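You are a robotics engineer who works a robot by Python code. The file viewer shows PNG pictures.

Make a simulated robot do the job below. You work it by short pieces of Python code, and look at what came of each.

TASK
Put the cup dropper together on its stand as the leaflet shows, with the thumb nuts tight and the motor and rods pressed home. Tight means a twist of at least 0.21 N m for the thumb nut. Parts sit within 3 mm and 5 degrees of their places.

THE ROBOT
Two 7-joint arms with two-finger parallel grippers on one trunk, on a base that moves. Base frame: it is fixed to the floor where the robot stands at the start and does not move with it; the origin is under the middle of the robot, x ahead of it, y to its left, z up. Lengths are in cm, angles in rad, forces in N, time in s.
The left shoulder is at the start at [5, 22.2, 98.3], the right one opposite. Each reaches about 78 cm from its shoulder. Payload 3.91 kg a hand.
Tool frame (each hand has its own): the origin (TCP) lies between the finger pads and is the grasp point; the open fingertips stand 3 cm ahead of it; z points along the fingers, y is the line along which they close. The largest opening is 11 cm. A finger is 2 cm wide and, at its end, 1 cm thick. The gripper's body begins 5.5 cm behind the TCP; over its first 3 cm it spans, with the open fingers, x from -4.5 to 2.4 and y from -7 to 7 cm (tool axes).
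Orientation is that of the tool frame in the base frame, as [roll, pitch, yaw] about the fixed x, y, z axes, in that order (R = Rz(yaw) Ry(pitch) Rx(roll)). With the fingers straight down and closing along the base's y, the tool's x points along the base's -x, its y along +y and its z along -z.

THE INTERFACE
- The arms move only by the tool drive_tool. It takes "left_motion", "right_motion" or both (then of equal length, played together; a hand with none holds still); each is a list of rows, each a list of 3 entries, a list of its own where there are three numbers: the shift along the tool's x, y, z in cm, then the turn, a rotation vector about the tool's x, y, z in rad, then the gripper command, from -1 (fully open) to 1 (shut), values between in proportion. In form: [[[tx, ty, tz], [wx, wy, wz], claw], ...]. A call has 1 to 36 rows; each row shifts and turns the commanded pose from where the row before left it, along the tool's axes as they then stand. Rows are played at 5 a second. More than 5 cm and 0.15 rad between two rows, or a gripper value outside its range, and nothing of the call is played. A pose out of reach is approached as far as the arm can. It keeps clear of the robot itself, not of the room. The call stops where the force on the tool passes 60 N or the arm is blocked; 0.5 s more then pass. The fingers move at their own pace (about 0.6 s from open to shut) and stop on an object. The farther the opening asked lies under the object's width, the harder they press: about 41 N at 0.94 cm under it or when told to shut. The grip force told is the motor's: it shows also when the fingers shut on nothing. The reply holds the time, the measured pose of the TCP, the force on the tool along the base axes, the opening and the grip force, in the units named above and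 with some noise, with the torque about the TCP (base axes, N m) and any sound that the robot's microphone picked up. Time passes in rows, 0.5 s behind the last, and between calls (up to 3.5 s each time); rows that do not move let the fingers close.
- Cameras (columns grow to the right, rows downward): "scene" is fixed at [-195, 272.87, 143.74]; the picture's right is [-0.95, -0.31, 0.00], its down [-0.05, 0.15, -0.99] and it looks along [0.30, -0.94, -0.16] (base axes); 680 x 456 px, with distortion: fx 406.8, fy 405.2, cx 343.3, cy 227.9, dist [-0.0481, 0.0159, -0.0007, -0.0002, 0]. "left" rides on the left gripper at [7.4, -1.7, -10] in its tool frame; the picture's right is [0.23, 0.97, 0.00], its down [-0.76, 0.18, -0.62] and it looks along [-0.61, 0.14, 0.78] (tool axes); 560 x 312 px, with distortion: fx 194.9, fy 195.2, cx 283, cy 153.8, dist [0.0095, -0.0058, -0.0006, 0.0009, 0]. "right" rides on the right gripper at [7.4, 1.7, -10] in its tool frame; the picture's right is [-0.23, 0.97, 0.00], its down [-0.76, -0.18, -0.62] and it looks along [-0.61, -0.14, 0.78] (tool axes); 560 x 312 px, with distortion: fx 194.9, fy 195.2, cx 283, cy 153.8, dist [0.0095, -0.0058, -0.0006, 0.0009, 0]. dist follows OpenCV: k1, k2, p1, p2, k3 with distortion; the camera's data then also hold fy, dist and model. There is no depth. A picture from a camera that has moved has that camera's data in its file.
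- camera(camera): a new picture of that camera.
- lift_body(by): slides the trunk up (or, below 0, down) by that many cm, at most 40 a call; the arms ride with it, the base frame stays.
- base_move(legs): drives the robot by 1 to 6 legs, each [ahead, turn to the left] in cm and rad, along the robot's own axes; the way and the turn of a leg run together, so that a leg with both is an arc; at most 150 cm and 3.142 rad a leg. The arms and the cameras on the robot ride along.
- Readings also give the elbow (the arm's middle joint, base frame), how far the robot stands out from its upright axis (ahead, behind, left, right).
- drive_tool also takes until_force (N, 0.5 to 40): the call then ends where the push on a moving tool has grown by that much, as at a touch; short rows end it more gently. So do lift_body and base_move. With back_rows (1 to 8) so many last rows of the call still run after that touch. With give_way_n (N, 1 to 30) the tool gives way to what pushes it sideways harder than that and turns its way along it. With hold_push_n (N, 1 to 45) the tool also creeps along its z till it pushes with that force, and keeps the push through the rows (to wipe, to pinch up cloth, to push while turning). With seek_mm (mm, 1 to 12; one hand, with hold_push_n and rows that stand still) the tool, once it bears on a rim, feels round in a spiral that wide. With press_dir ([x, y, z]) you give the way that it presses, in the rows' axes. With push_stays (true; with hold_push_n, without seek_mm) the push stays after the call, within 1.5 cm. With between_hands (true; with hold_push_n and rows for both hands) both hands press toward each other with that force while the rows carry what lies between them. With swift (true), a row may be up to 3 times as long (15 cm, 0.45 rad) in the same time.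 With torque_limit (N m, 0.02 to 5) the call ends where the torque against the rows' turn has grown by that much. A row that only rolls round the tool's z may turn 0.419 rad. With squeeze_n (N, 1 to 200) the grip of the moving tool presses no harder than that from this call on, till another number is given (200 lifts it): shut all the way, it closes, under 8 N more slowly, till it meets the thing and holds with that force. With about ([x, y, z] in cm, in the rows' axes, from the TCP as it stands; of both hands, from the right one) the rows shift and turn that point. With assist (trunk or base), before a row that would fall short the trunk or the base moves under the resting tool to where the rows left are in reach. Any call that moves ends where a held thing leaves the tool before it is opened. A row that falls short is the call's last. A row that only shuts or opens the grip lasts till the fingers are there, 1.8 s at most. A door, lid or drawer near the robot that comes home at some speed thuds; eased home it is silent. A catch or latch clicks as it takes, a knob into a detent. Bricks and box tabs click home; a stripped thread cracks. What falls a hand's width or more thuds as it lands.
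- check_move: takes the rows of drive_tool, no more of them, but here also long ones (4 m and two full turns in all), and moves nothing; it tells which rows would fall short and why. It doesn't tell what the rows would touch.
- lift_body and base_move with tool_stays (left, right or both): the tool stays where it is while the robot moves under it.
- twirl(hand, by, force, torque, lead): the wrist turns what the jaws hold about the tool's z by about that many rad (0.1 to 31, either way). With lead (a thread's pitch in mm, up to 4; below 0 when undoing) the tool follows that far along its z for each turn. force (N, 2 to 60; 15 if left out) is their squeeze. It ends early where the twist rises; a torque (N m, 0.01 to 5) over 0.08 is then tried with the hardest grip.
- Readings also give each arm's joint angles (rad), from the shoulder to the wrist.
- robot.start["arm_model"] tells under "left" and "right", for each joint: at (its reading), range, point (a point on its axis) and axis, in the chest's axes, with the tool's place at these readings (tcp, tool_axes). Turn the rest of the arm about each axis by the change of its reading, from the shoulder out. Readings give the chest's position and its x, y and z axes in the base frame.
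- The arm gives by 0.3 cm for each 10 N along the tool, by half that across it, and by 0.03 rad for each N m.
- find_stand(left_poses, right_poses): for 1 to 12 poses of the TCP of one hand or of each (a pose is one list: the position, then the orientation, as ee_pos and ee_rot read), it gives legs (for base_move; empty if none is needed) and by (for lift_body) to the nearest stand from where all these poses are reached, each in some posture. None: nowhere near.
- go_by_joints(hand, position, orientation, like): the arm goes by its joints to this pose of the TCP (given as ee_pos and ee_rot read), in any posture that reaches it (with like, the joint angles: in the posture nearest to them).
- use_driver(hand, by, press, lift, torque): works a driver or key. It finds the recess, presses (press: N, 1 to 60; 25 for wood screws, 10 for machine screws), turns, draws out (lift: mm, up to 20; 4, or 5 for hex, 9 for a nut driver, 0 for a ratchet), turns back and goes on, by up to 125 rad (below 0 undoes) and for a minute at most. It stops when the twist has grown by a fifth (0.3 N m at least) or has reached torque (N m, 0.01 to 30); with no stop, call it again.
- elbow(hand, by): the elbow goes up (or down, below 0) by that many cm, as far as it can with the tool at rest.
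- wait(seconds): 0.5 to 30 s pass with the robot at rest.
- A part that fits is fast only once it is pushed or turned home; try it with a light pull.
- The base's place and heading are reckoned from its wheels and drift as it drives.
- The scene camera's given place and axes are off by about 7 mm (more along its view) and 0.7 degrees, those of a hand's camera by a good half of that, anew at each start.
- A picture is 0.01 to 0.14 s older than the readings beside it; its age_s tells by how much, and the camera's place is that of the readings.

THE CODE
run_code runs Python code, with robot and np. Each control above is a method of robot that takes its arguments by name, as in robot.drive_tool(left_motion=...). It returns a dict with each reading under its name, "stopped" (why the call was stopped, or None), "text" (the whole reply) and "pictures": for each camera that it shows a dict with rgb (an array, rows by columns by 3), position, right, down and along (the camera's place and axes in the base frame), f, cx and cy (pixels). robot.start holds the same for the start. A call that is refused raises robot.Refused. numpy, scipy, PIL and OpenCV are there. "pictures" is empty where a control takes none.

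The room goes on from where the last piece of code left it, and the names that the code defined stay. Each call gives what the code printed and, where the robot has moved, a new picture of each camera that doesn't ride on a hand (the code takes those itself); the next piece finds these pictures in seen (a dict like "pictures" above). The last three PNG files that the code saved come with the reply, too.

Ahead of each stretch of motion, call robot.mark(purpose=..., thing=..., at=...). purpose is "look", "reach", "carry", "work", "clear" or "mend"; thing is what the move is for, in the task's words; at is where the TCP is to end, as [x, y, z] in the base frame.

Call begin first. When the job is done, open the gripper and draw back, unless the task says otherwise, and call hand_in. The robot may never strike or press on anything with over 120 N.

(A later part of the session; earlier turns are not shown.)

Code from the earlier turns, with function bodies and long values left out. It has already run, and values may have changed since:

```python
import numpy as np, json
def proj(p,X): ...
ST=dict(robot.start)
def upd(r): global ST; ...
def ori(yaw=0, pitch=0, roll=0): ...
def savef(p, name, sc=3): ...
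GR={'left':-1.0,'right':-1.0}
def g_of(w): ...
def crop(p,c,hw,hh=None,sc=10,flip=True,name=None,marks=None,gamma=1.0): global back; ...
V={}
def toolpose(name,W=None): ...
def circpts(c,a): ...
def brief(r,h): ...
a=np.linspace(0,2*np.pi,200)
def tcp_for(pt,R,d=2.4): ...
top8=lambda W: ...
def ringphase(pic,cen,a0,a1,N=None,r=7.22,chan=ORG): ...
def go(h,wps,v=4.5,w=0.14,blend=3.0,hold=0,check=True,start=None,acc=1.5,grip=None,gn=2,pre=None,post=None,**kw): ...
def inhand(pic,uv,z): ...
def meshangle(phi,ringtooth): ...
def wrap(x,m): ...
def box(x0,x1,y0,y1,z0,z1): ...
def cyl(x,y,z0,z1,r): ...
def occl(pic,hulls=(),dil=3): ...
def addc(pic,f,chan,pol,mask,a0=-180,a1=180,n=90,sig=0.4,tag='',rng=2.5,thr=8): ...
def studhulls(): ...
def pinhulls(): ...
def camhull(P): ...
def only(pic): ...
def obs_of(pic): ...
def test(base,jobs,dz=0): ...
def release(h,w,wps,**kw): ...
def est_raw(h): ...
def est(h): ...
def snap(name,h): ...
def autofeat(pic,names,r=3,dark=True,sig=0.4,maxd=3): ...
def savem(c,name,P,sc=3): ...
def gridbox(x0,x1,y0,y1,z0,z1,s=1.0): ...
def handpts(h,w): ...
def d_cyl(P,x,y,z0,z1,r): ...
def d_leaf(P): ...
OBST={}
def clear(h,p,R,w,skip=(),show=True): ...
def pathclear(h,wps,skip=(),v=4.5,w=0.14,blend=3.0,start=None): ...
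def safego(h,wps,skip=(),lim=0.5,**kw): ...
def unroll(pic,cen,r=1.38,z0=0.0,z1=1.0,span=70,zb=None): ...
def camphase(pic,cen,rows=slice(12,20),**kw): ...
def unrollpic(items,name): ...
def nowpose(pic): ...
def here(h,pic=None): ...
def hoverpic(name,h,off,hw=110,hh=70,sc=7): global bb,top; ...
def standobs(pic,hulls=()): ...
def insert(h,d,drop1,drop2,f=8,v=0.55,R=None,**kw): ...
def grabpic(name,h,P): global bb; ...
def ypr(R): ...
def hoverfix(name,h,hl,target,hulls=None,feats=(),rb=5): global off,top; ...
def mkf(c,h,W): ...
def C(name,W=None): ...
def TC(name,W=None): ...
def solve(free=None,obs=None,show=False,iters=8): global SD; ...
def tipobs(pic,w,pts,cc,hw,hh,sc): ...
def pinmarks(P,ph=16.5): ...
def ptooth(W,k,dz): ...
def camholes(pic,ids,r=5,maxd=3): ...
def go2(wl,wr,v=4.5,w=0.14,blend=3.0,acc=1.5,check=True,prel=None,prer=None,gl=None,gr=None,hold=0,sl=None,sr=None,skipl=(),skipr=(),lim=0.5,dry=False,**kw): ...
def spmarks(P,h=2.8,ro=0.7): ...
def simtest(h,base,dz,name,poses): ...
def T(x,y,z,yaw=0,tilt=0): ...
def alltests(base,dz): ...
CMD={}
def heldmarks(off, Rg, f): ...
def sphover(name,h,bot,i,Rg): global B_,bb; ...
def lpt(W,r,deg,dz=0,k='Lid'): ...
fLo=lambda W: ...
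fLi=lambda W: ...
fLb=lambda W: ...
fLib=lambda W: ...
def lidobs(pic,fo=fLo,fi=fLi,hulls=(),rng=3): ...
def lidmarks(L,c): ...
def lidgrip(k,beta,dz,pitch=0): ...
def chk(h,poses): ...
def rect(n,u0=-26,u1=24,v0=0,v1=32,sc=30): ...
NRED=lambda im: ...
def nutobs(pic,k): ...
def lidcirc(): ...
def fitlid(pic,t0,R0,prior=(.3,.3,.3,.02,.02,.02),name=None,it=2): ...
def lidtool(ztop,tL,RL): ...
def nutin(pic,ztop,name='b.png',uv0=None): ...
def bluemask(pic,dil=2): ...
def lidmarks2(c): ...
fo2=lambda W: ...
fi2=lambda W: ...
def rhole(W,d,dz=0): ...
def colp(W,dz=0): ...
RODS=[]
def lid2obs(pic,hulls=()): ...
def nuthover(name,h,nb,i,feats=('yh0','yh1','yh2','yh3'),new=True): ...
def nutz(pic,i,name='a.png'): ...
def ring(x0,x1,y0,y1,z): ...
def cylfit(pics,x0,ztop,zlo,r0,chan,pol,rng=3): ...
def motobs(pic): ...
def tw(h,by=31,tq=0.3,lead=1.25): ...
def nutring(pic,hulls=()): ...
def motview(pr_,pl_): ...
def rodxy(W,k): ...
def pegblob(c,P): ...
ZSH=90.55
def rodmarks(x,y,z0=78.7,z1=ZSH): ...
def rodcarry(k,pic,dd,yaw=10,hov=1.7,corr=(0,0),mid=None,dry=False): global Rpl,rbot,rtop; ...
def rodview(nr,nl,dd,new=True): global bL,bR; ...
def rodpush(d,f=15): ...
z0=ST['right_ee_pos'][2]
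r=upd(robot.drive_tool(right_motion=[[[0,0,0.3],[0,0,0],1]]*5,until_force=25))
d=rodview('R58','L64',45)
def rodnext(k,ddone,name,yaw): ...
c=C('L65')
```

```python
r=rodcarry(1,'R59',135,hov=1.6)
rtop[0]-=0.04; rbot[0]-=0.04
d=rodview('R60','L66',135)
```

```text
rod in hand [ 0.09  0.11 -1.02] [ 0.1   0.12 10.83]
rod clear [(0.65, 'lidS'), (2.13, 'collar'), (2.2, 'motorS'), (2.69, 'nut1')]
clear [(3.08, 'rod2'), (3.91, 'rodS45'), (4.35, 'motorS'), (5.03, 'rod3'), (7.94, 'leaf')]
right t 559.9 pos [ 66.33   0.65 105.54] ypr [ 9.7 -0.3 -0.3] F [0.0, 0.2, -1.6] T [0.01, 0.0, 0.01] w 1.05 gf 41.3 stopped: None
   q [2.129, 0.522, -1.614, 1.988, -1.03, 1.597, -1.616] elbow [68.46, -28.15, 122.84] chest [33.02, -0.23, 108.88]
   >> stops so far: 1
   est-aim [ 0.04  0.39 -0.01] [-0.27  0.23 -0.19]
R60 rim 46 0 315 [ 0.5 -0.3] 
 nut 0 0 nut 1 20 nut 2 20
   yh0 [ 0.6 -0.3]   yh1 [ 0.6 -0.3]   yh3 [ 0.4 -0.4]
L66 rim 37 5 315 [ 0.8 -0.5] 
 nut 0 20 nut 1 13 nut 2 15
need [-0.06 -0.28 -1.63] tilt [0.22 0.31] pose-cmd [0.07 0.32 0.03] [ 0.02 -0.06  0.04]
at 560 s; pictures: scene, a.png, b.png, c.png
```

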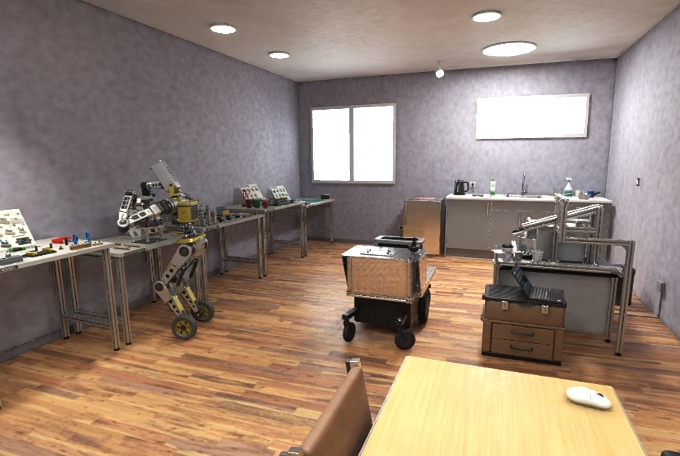

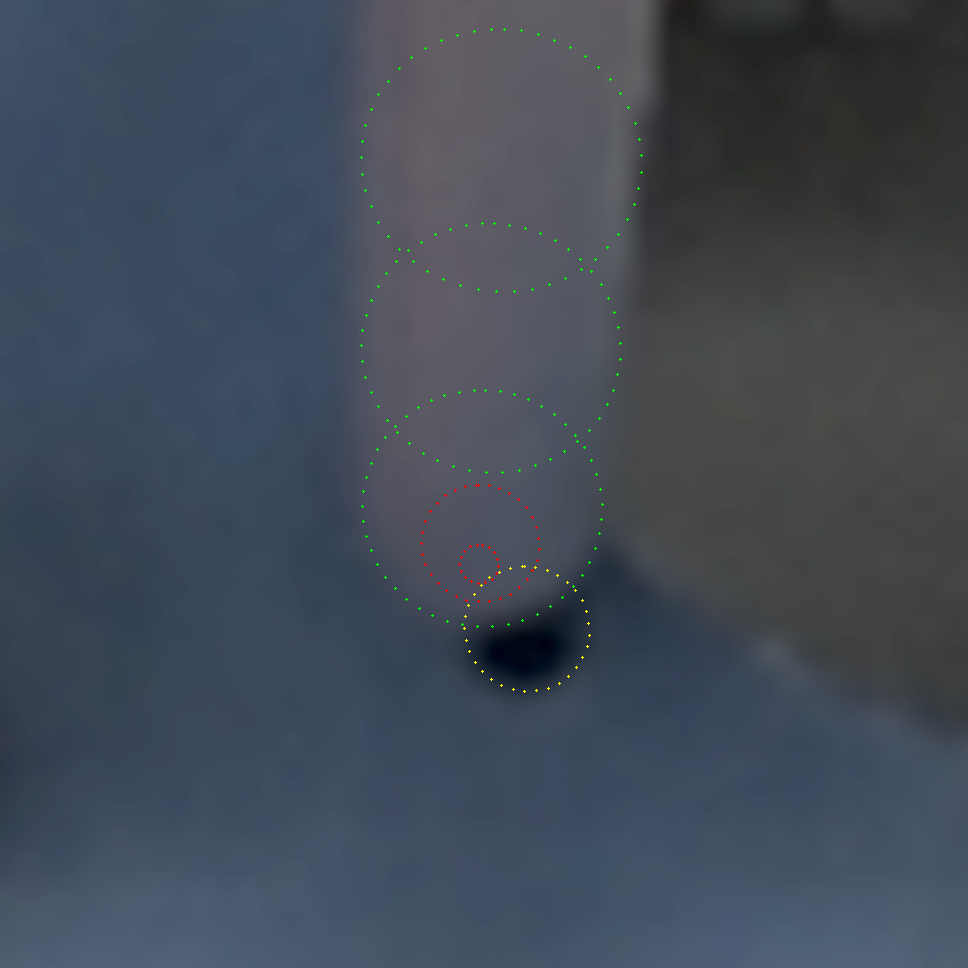

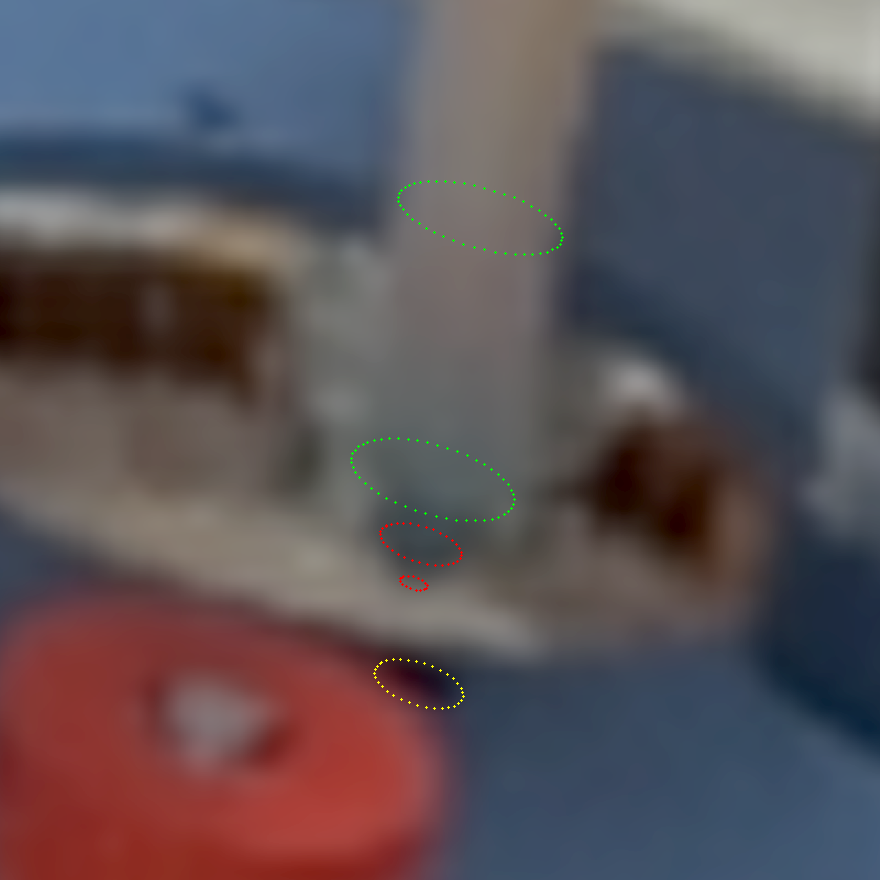

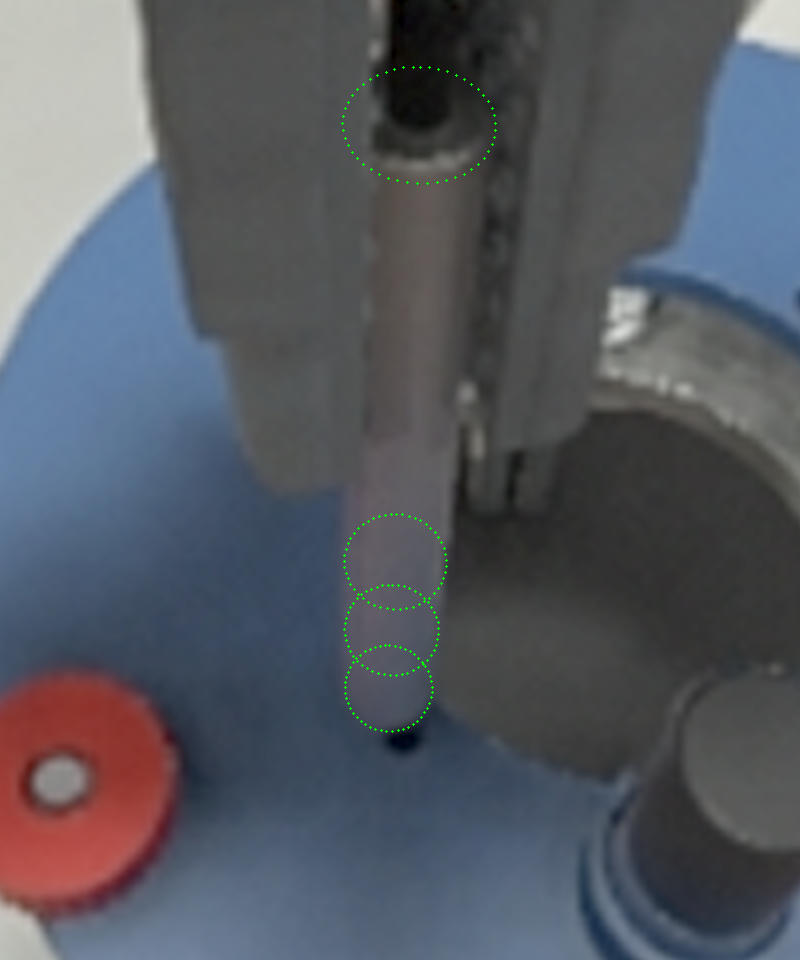

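```python
def rodpush(d,f=22):
    robot.mark(purpose='work',thing='rod: press home in the lid',at=[float(x) for x in est('right')[0]+d])
    return insert('right',d[:2],0.3,-d[2]+1.3,f=f,v=0.36)
r=rodpush(np.array([-0.05,-0.24,d[2]]))
d=rodview('R61','L67',135)
```

```text
right t 562.2 pos [ 66.18   0.22 103.97] ypr [ 9.8 -0.1  0. ] F [-2.9, -0.4, 1.0] T [-0.04, 0.1, 0.01] w 1.05 gf 40.8 stopped: stopped in row 9 (right hand): the force on the tool changed by as much as was asked; the commanded pose now lies on the row's line, as far along as the tool got
   q [2.098, 0.539, -1.625, 2.03, -1.068, 1.569, -1.597] elbow [68.71, -28.5, 122.21] chest [32.99, -0.23, 108.86]
   >> heard: snap
   >> stops so far: 1
   >> stopped in row 9 (right hand): the force on the tool changed by as much as was asked; the commanded pose now lies on the row's line, as far along as the tool got
   est-aim [-0.   -0.19  1.34] [ 0.24 -0.11 -0.09]
R61 rim 47 0 315 [-0.3  0.2] 
 nut 0 0 nut 1 20 nut 2 20
   yh0 [-0.3 -0.3]   yh1 [ 0.  -0.1]   yh3 [-0.1 -0.1]
L67 rim 38 5 
 nut 0 20 nut 1 11 nut 2 16
need [ 0.02 -0.   -0.02] tilt [0.12 0.03] pose-cmd None [-0.03  0.04  0.03]
at 562 s; pictures: scene, a.png, b.png, c.png
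```

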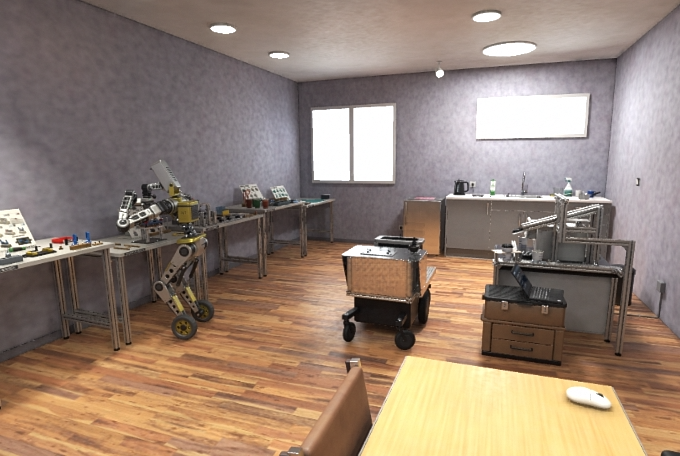

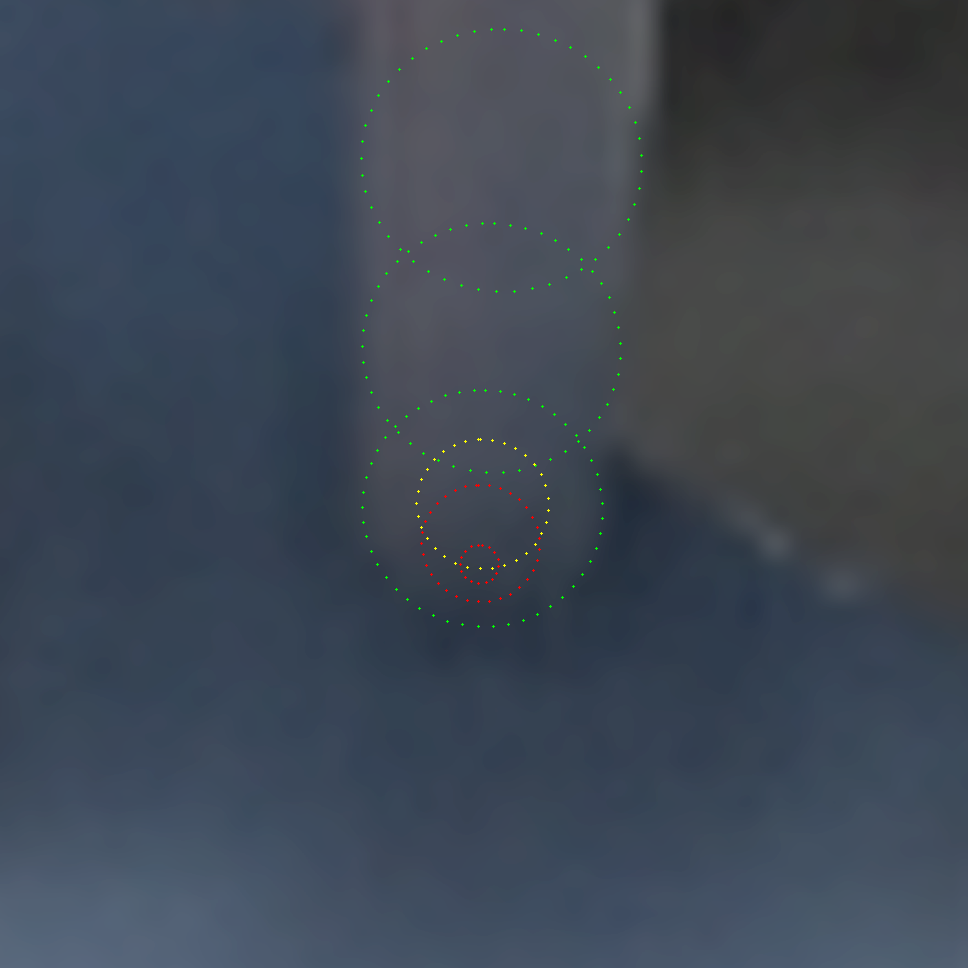

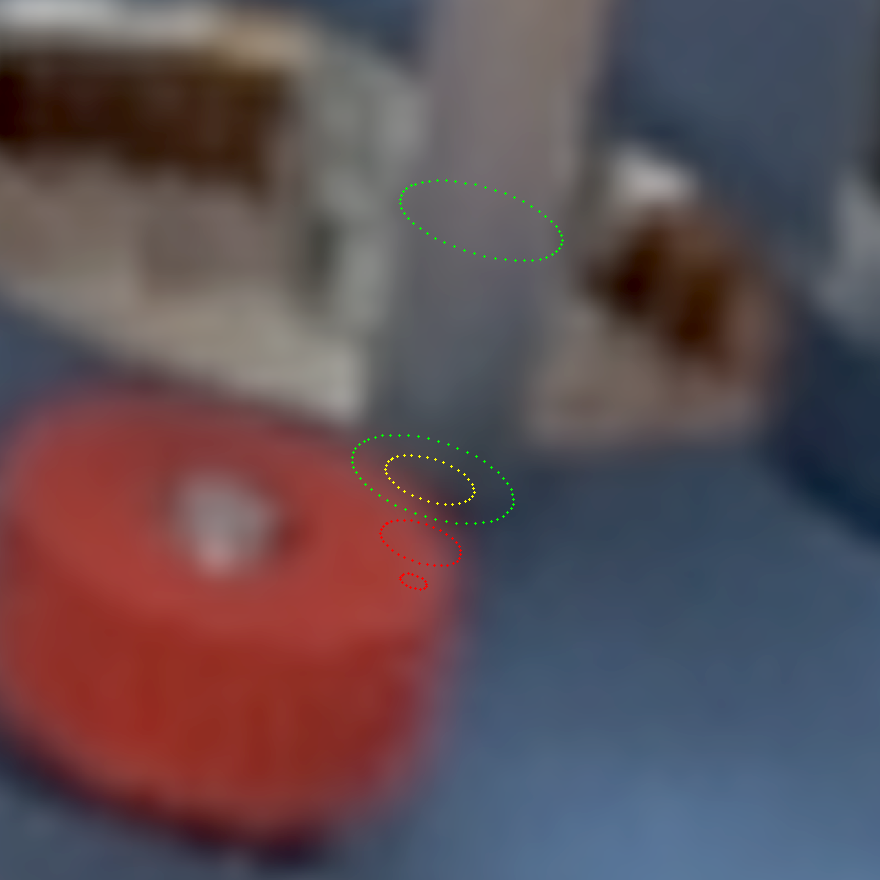

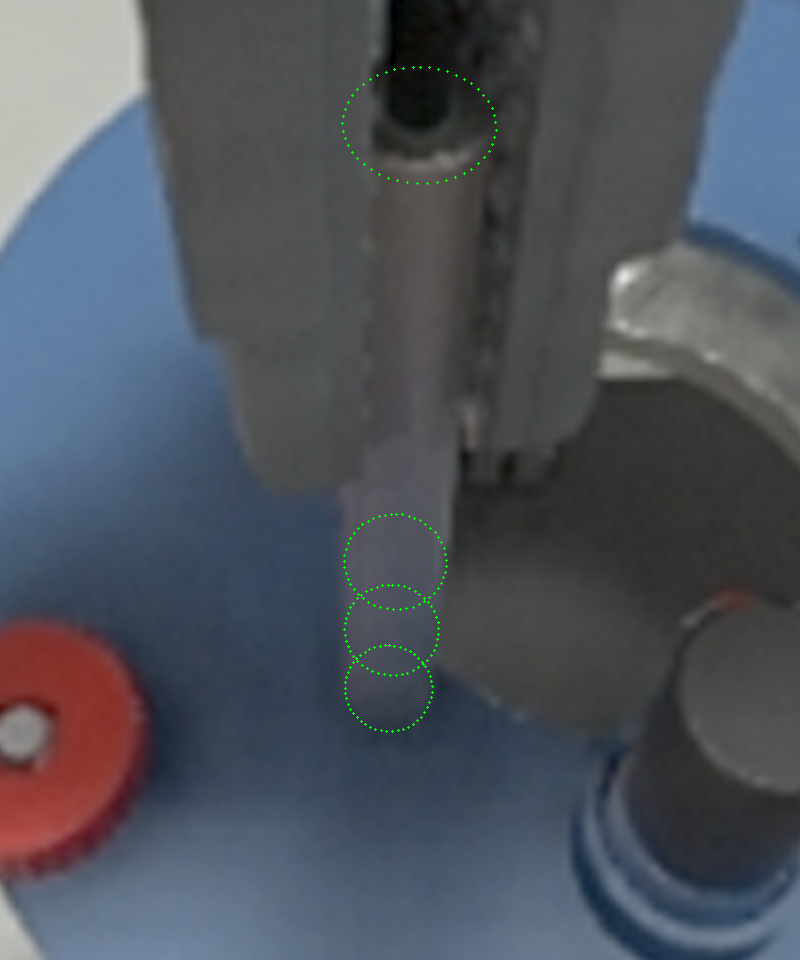

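```python
rodnext(2,135,'R62',-22)
```

```text
[(0.97, 'rodS135'), (1.04, 'rod2'), (1.62, 'rod3'), (2.81, 'rodS45'), (3.24, 'motorS')]
clear [(0.97, 'rodS135'), (1.04, 'rod2'), (1.62, 'rod3'), (2.81, 'rodS45'), (3.24, 'motorS')]
right t 567.5 pos [ 88.06 -39.43  89.23] ypr [-22.  -0.  -0.] F [0.4, 0.1, -0.1] T [-0.01, -0.05, 0.01] w 3.19 gf 0.1 stopped: None
   q [1.812, 1.265, -1.915, 1.319, -1.471, 1.477, -2.485] elbow [59.86, -45.26, 110.55] chest [33.02, -0.23, 108.87]
   >> stops so far: 1
   est-aim [ 0.08  0.03 -0.19] [ 0.05 -0.04  0.03]
rod in tool [ 0.06 -0.05  1.26]
at 567 s; pictures: scene, a.png
```

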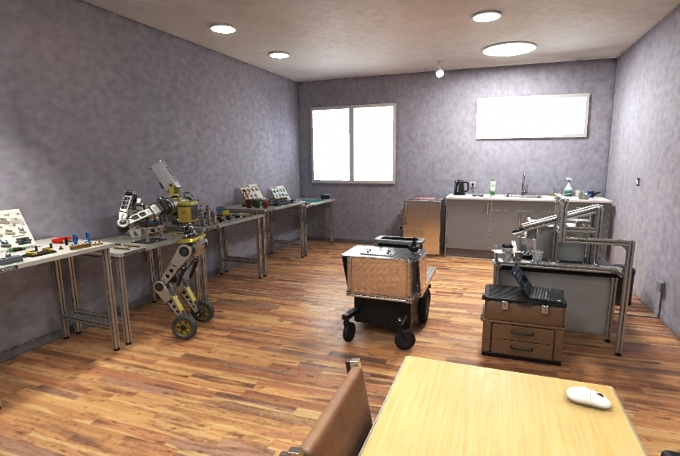

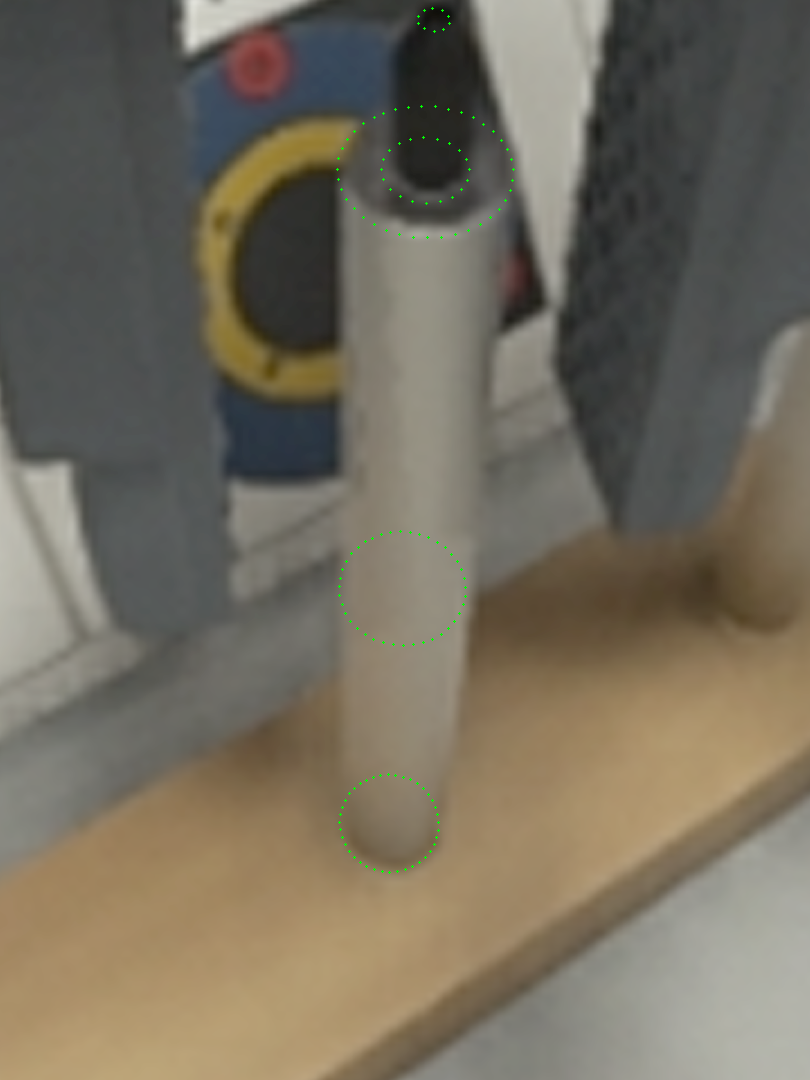

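```python
r=rodcarry(2,'R62',315,hov=1.6)
d=rodview('R63','L68',315)
```

```text
rod in hand [ 0.06 -0.05 -1.29] [ 0.06 -0.06 10.56]
rod clear [(0.65, 'lidS'), (4.65, 'rod3'), (4.9, 'nut0'), (6.28, 'rodS45')]
clear [(3.21, 'rod3'), (4.26, 'rodS45'), (5.34, 'rodS135'), (7.58, 'leaf'), (8.71, 'motorS')]
right t 571.9 pos [ 73.38  -7.44 105.43] ypr [10.2 -0.3 -0. ] F [-0.2, -0.1, 0.1] T [-0.05, 0.02, 0.0] w 1.08 gf 40.7 stopped: None
   q [2.103, 0.785, -1.677, 1.936, -1.119, 1.691, -1.927] elbow [66.48, -35.45, 120.15] chest [33.12, -0.3, 109.04]
   >> stops so far: 1
   est-aim [0.04 0.15 0.18] [-0.02  0.23  0.31]
R63 rim 31 4 
 nut 0 7
   yh0 [0.3 0.3]   yh2 [0.3 0.3]   yh3 [0.2 0.2]
L68 rim 29 7 
 nut 0 20 nut 1 20 nut 2 16
need [ 0.07 -0.12 -1.76] tilt [0.24 0.03] pose-cmd [-0.02  0.13  0.16] [-0.06 -0.03 -0.01]
at 572 s; pictures: scene, a.png, b.png, c.png
```

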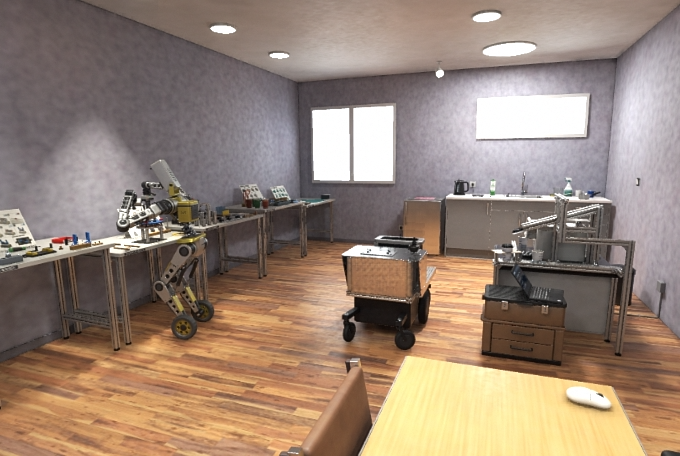

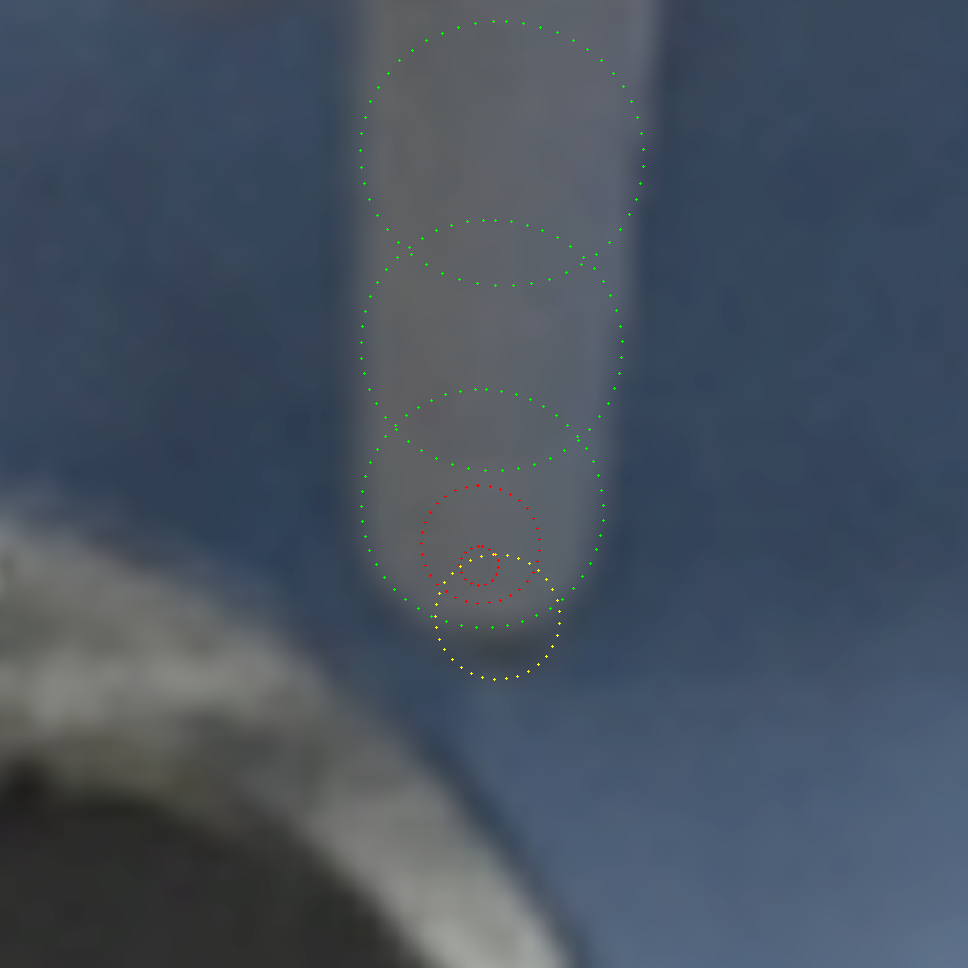

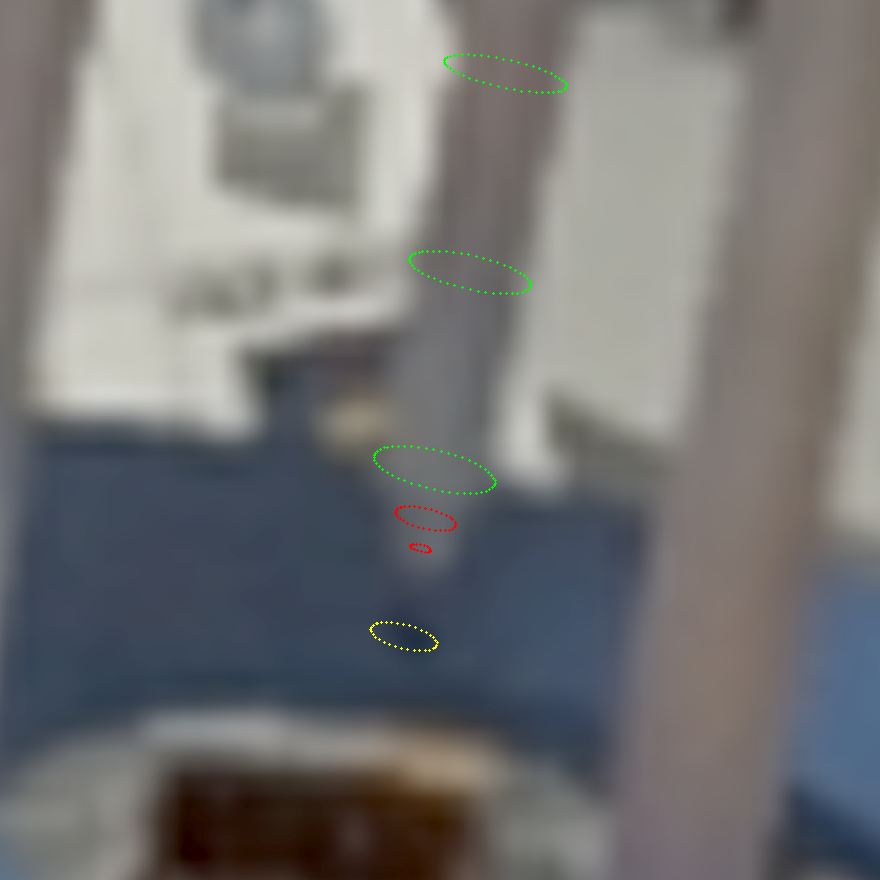

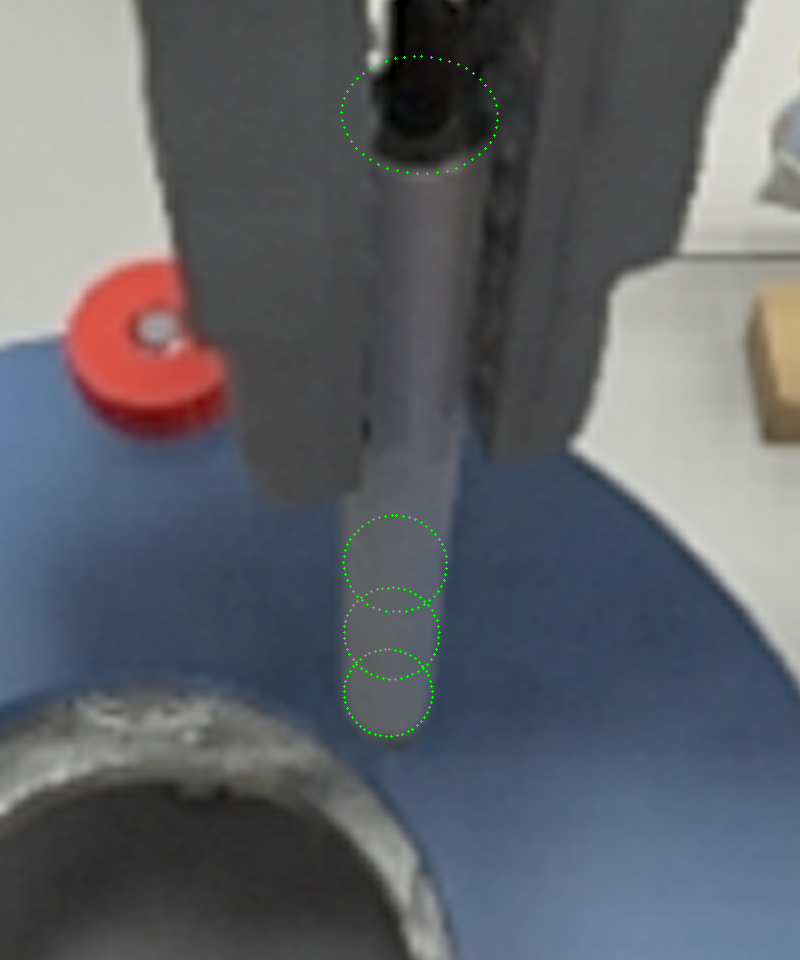

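```python
r=rodpush(np.array([0.09,-0.08,d[2]]))
d=rodview('R64','L69',315)
```

```text
right t 574.4 pos [ 73.44  -7.55 103.93] ypr [10.2 -0.2 -0. ] F [-2.3, -1.2, 0.5] T [0.02, -0.07, 0.01] w 1.08 gf 41.1 stopped: stopped in row 10 (right hand): the force on the tool changed by as much as was asked; the commanded pose now lies on the row's line, as far along as the tool got
   q [2.068, 0.798, -1.681, 1.963, -1.155, 1.669, -1.92] elbow [66.78, -35.7, 119.33] chest [33.09, -0.31, 109.02]
   >> heard: snap
   >> stops so far: 1
   >> stopped in row 10 (right hand): the force on the tool changed by as much as was asked; the commanded pose now lies on the row's line, as far along as the tool got
   est-aim [-0.08 -0.04  1.47] [-0.03 -0.13  0.03]
R64 rim 30 1 
 nut 0 8
   yh0 [-0.1 -0.2]   yh2 [-0.1  0.1]   yh3 [0.1 0.2]
L69 rim 30 6 
 nut 0 20 nut 1 20 nut 2 16
need [-0.03 -0.02 -0.17] tilt [0.1  0.06] pose-cmd None [-0.   -0.01 -0.01]
at 574 s; pictures: scene, a.png, b.png, c.png
```

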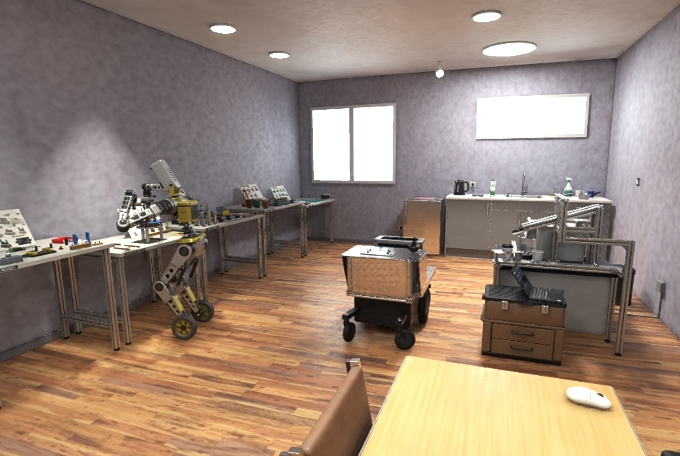

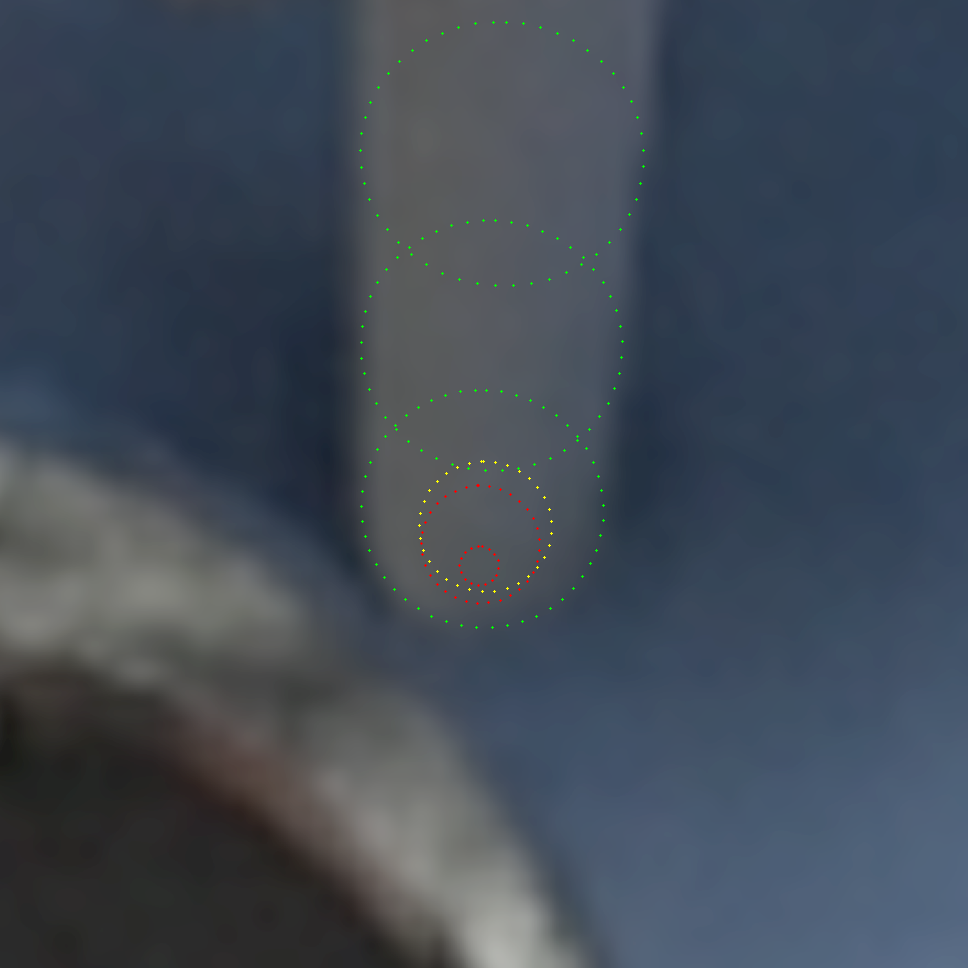

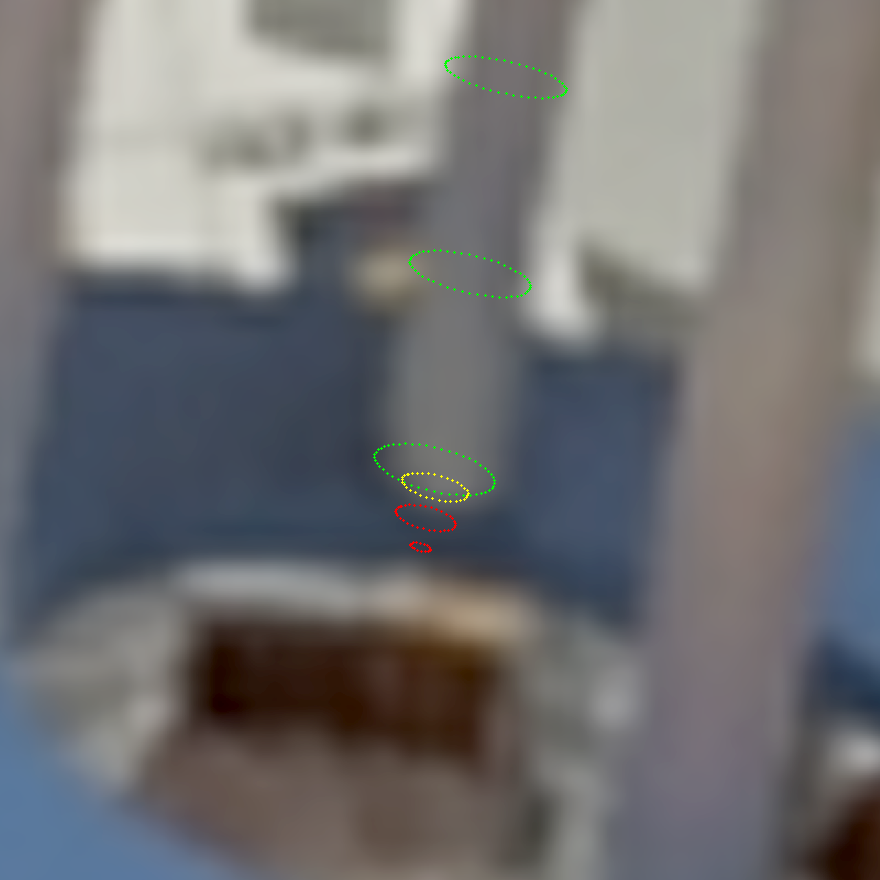

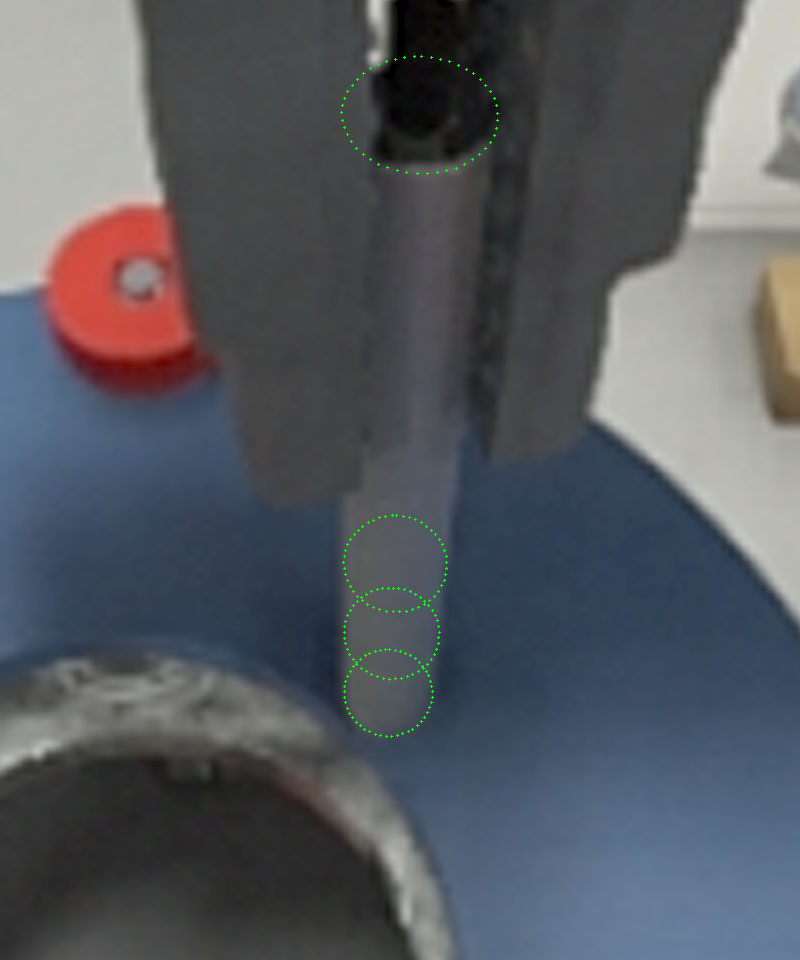

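```python
rodnext(3,315,'R65',-26)
savef(C('R65'),'b.png')
```

```text
[(0.95, 'rodS315'), (1.04, 'rod3'), (3.24, 'rodS45'), (4.79, 'rodS135'), (7.14, 'leaf')]
clear [(0.95, 'rodS315'), (1.04, 'rod3'), (3.24, 'rodS45'), (4.79, 'rodS135'), (7.14, 'leaf')]
right t 579.2 pos [ 87.53 -45.46  89.36] ypr [-26.    0.1  -0.2] F [0.6, 0.5, -0.6] T [0.0, 0.04, -0.02] w 3.19 gf 0.1 stopped: None
   q [1.843, 1.309, -1.948, 1.187, -1.468, 1.491, -2.594] elbow [58.84, -45.85, 110.54] chest [33.13, -0.23, 108.56]
   >> stops so far: 1
   est-aim [-0.16 -0.19 -0.07] [-0.25 -0.07  0.11]
rod in tool [-0.06  0.24  1.38]
at 579 s; pictures: scene, a.png, b.png
```

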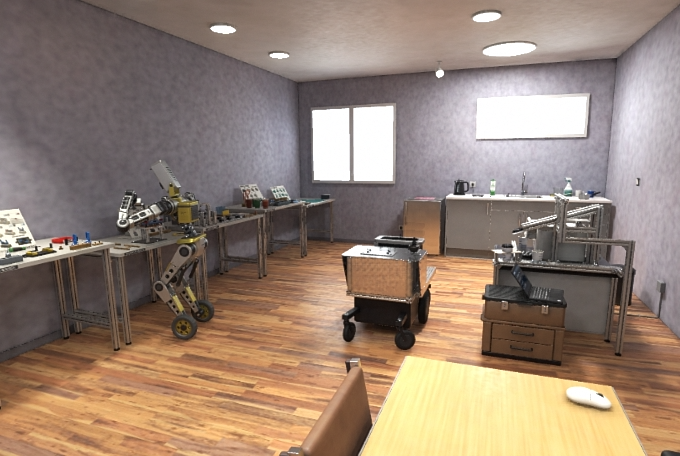

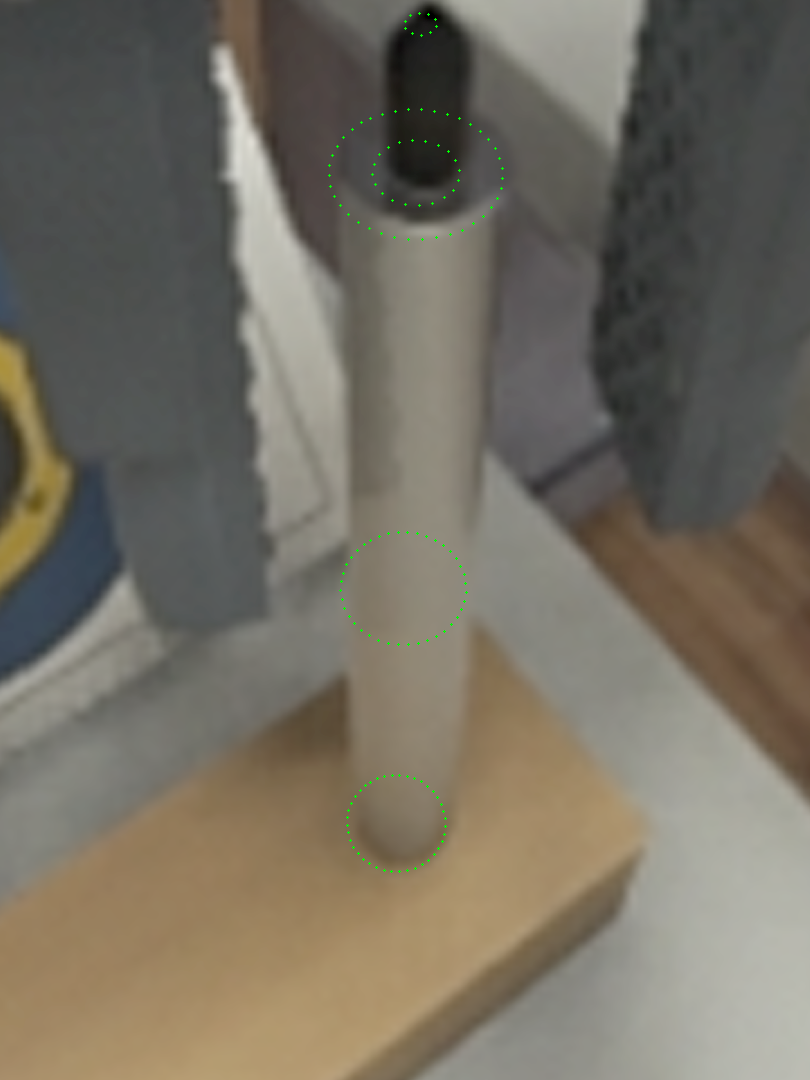

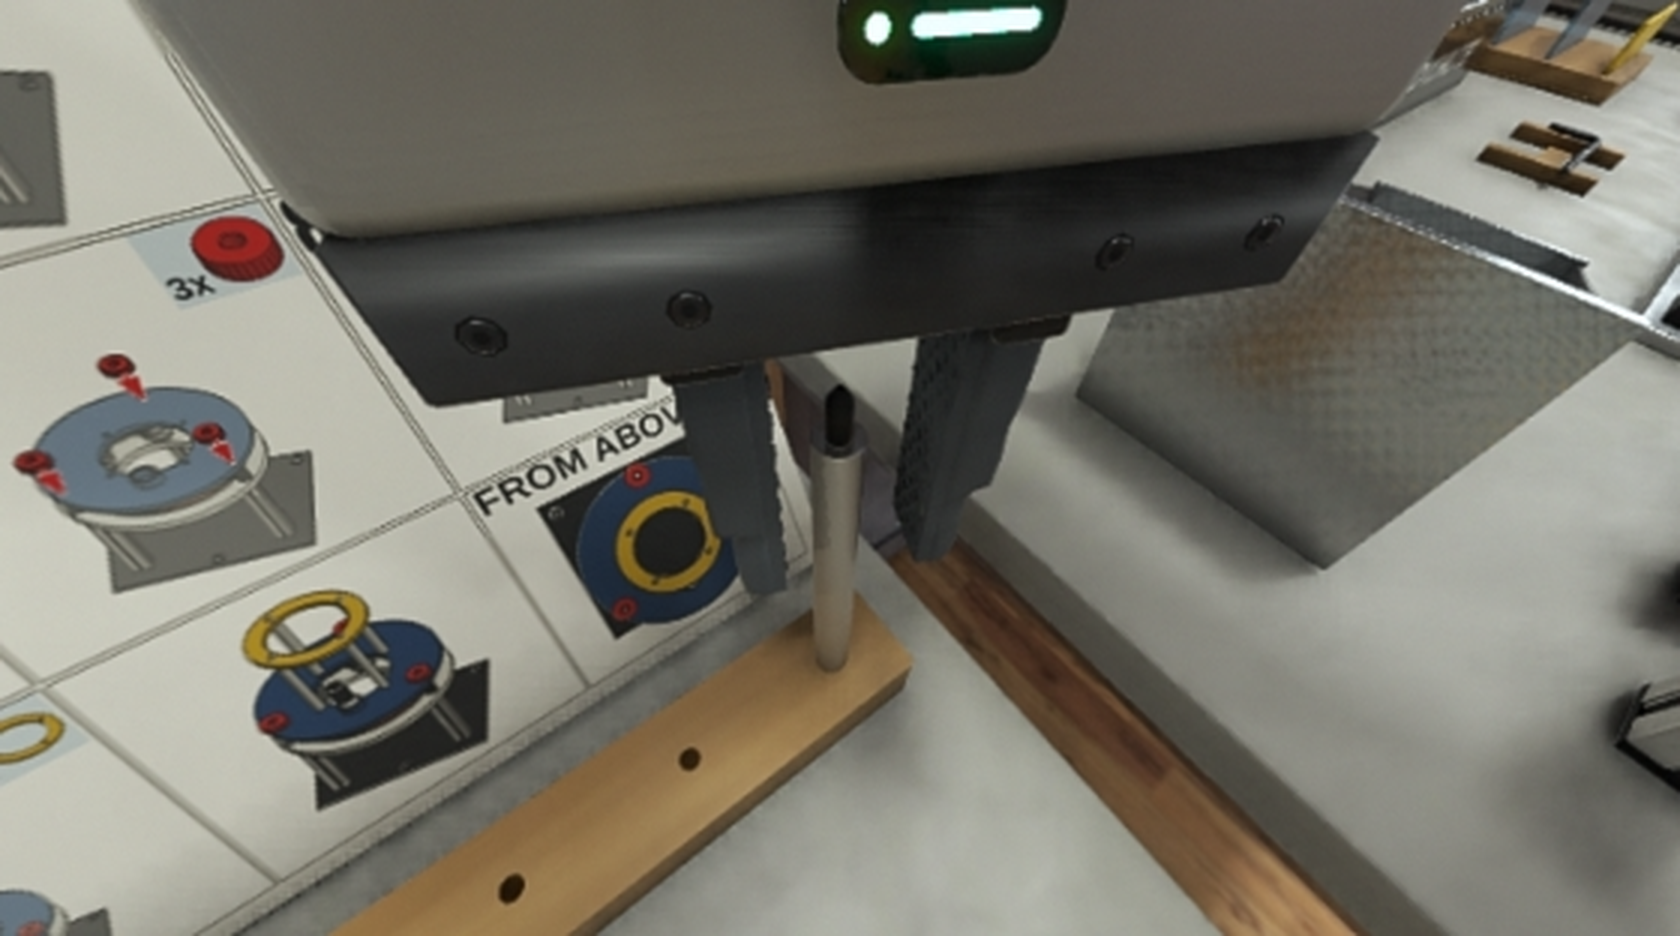

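```python
r=rodcarry(3,'R65',225,hov=1.6,corr=(0.09,0.18),mid=[2.2,-5,3.2])
d=rodview('R66','L70',225)
```

```text
rod in hand [-0.06  0.03 -1.17] [-0.03  0.07 10.68]
rod clear [(0.66, 'lidS'), (1.83, 'nut2'), (2.18, 'collar'), (2.58, 'motorS')]
clear [(4.26, 'motorS'), (4.4, 'rodS135'), (4.54, 'rodS315'), (5.91, 'rodS45'), (7.54, 'leaf')]
right t 584.2 pos [ 65.99  -7.2  105.66] ypr [ 9.6 -0.1  0.5] F [-0.4, 0.7, -0.7] T [-0.02, 0.01, -0.02] w 1.07 gf 40.4 stopped: None
   q [2.213, 0.801, -1.665, 2.171, -0.995, 1.62, -1.709] elbow [65.28, -35.75, 122.08] chest [33.07, -0.34, 108.89]
   >> stops so far: 1
   est-aim [0.19 0.11 0.17] [ 0.38  0.26 -0.36]
R66 rim 34 0 
 nut 0 0 nut 1 20 nut 2 20
   yh0 [0.3 0.1]   yh1 [0.5 0.2]   yh3 [0.3 0.1]
L70 rim 33 7 
 nut 0 20 nut 1 20 nut 2 14
need [-0.13 -0.19 -1.79] tilt [ 0.26 -0.36] pose-cmd [0.17 0.13 0.19] [-0.01  0.02  0.03]
at 584 s; pictures: scene, a.png, b.png, c.png
```

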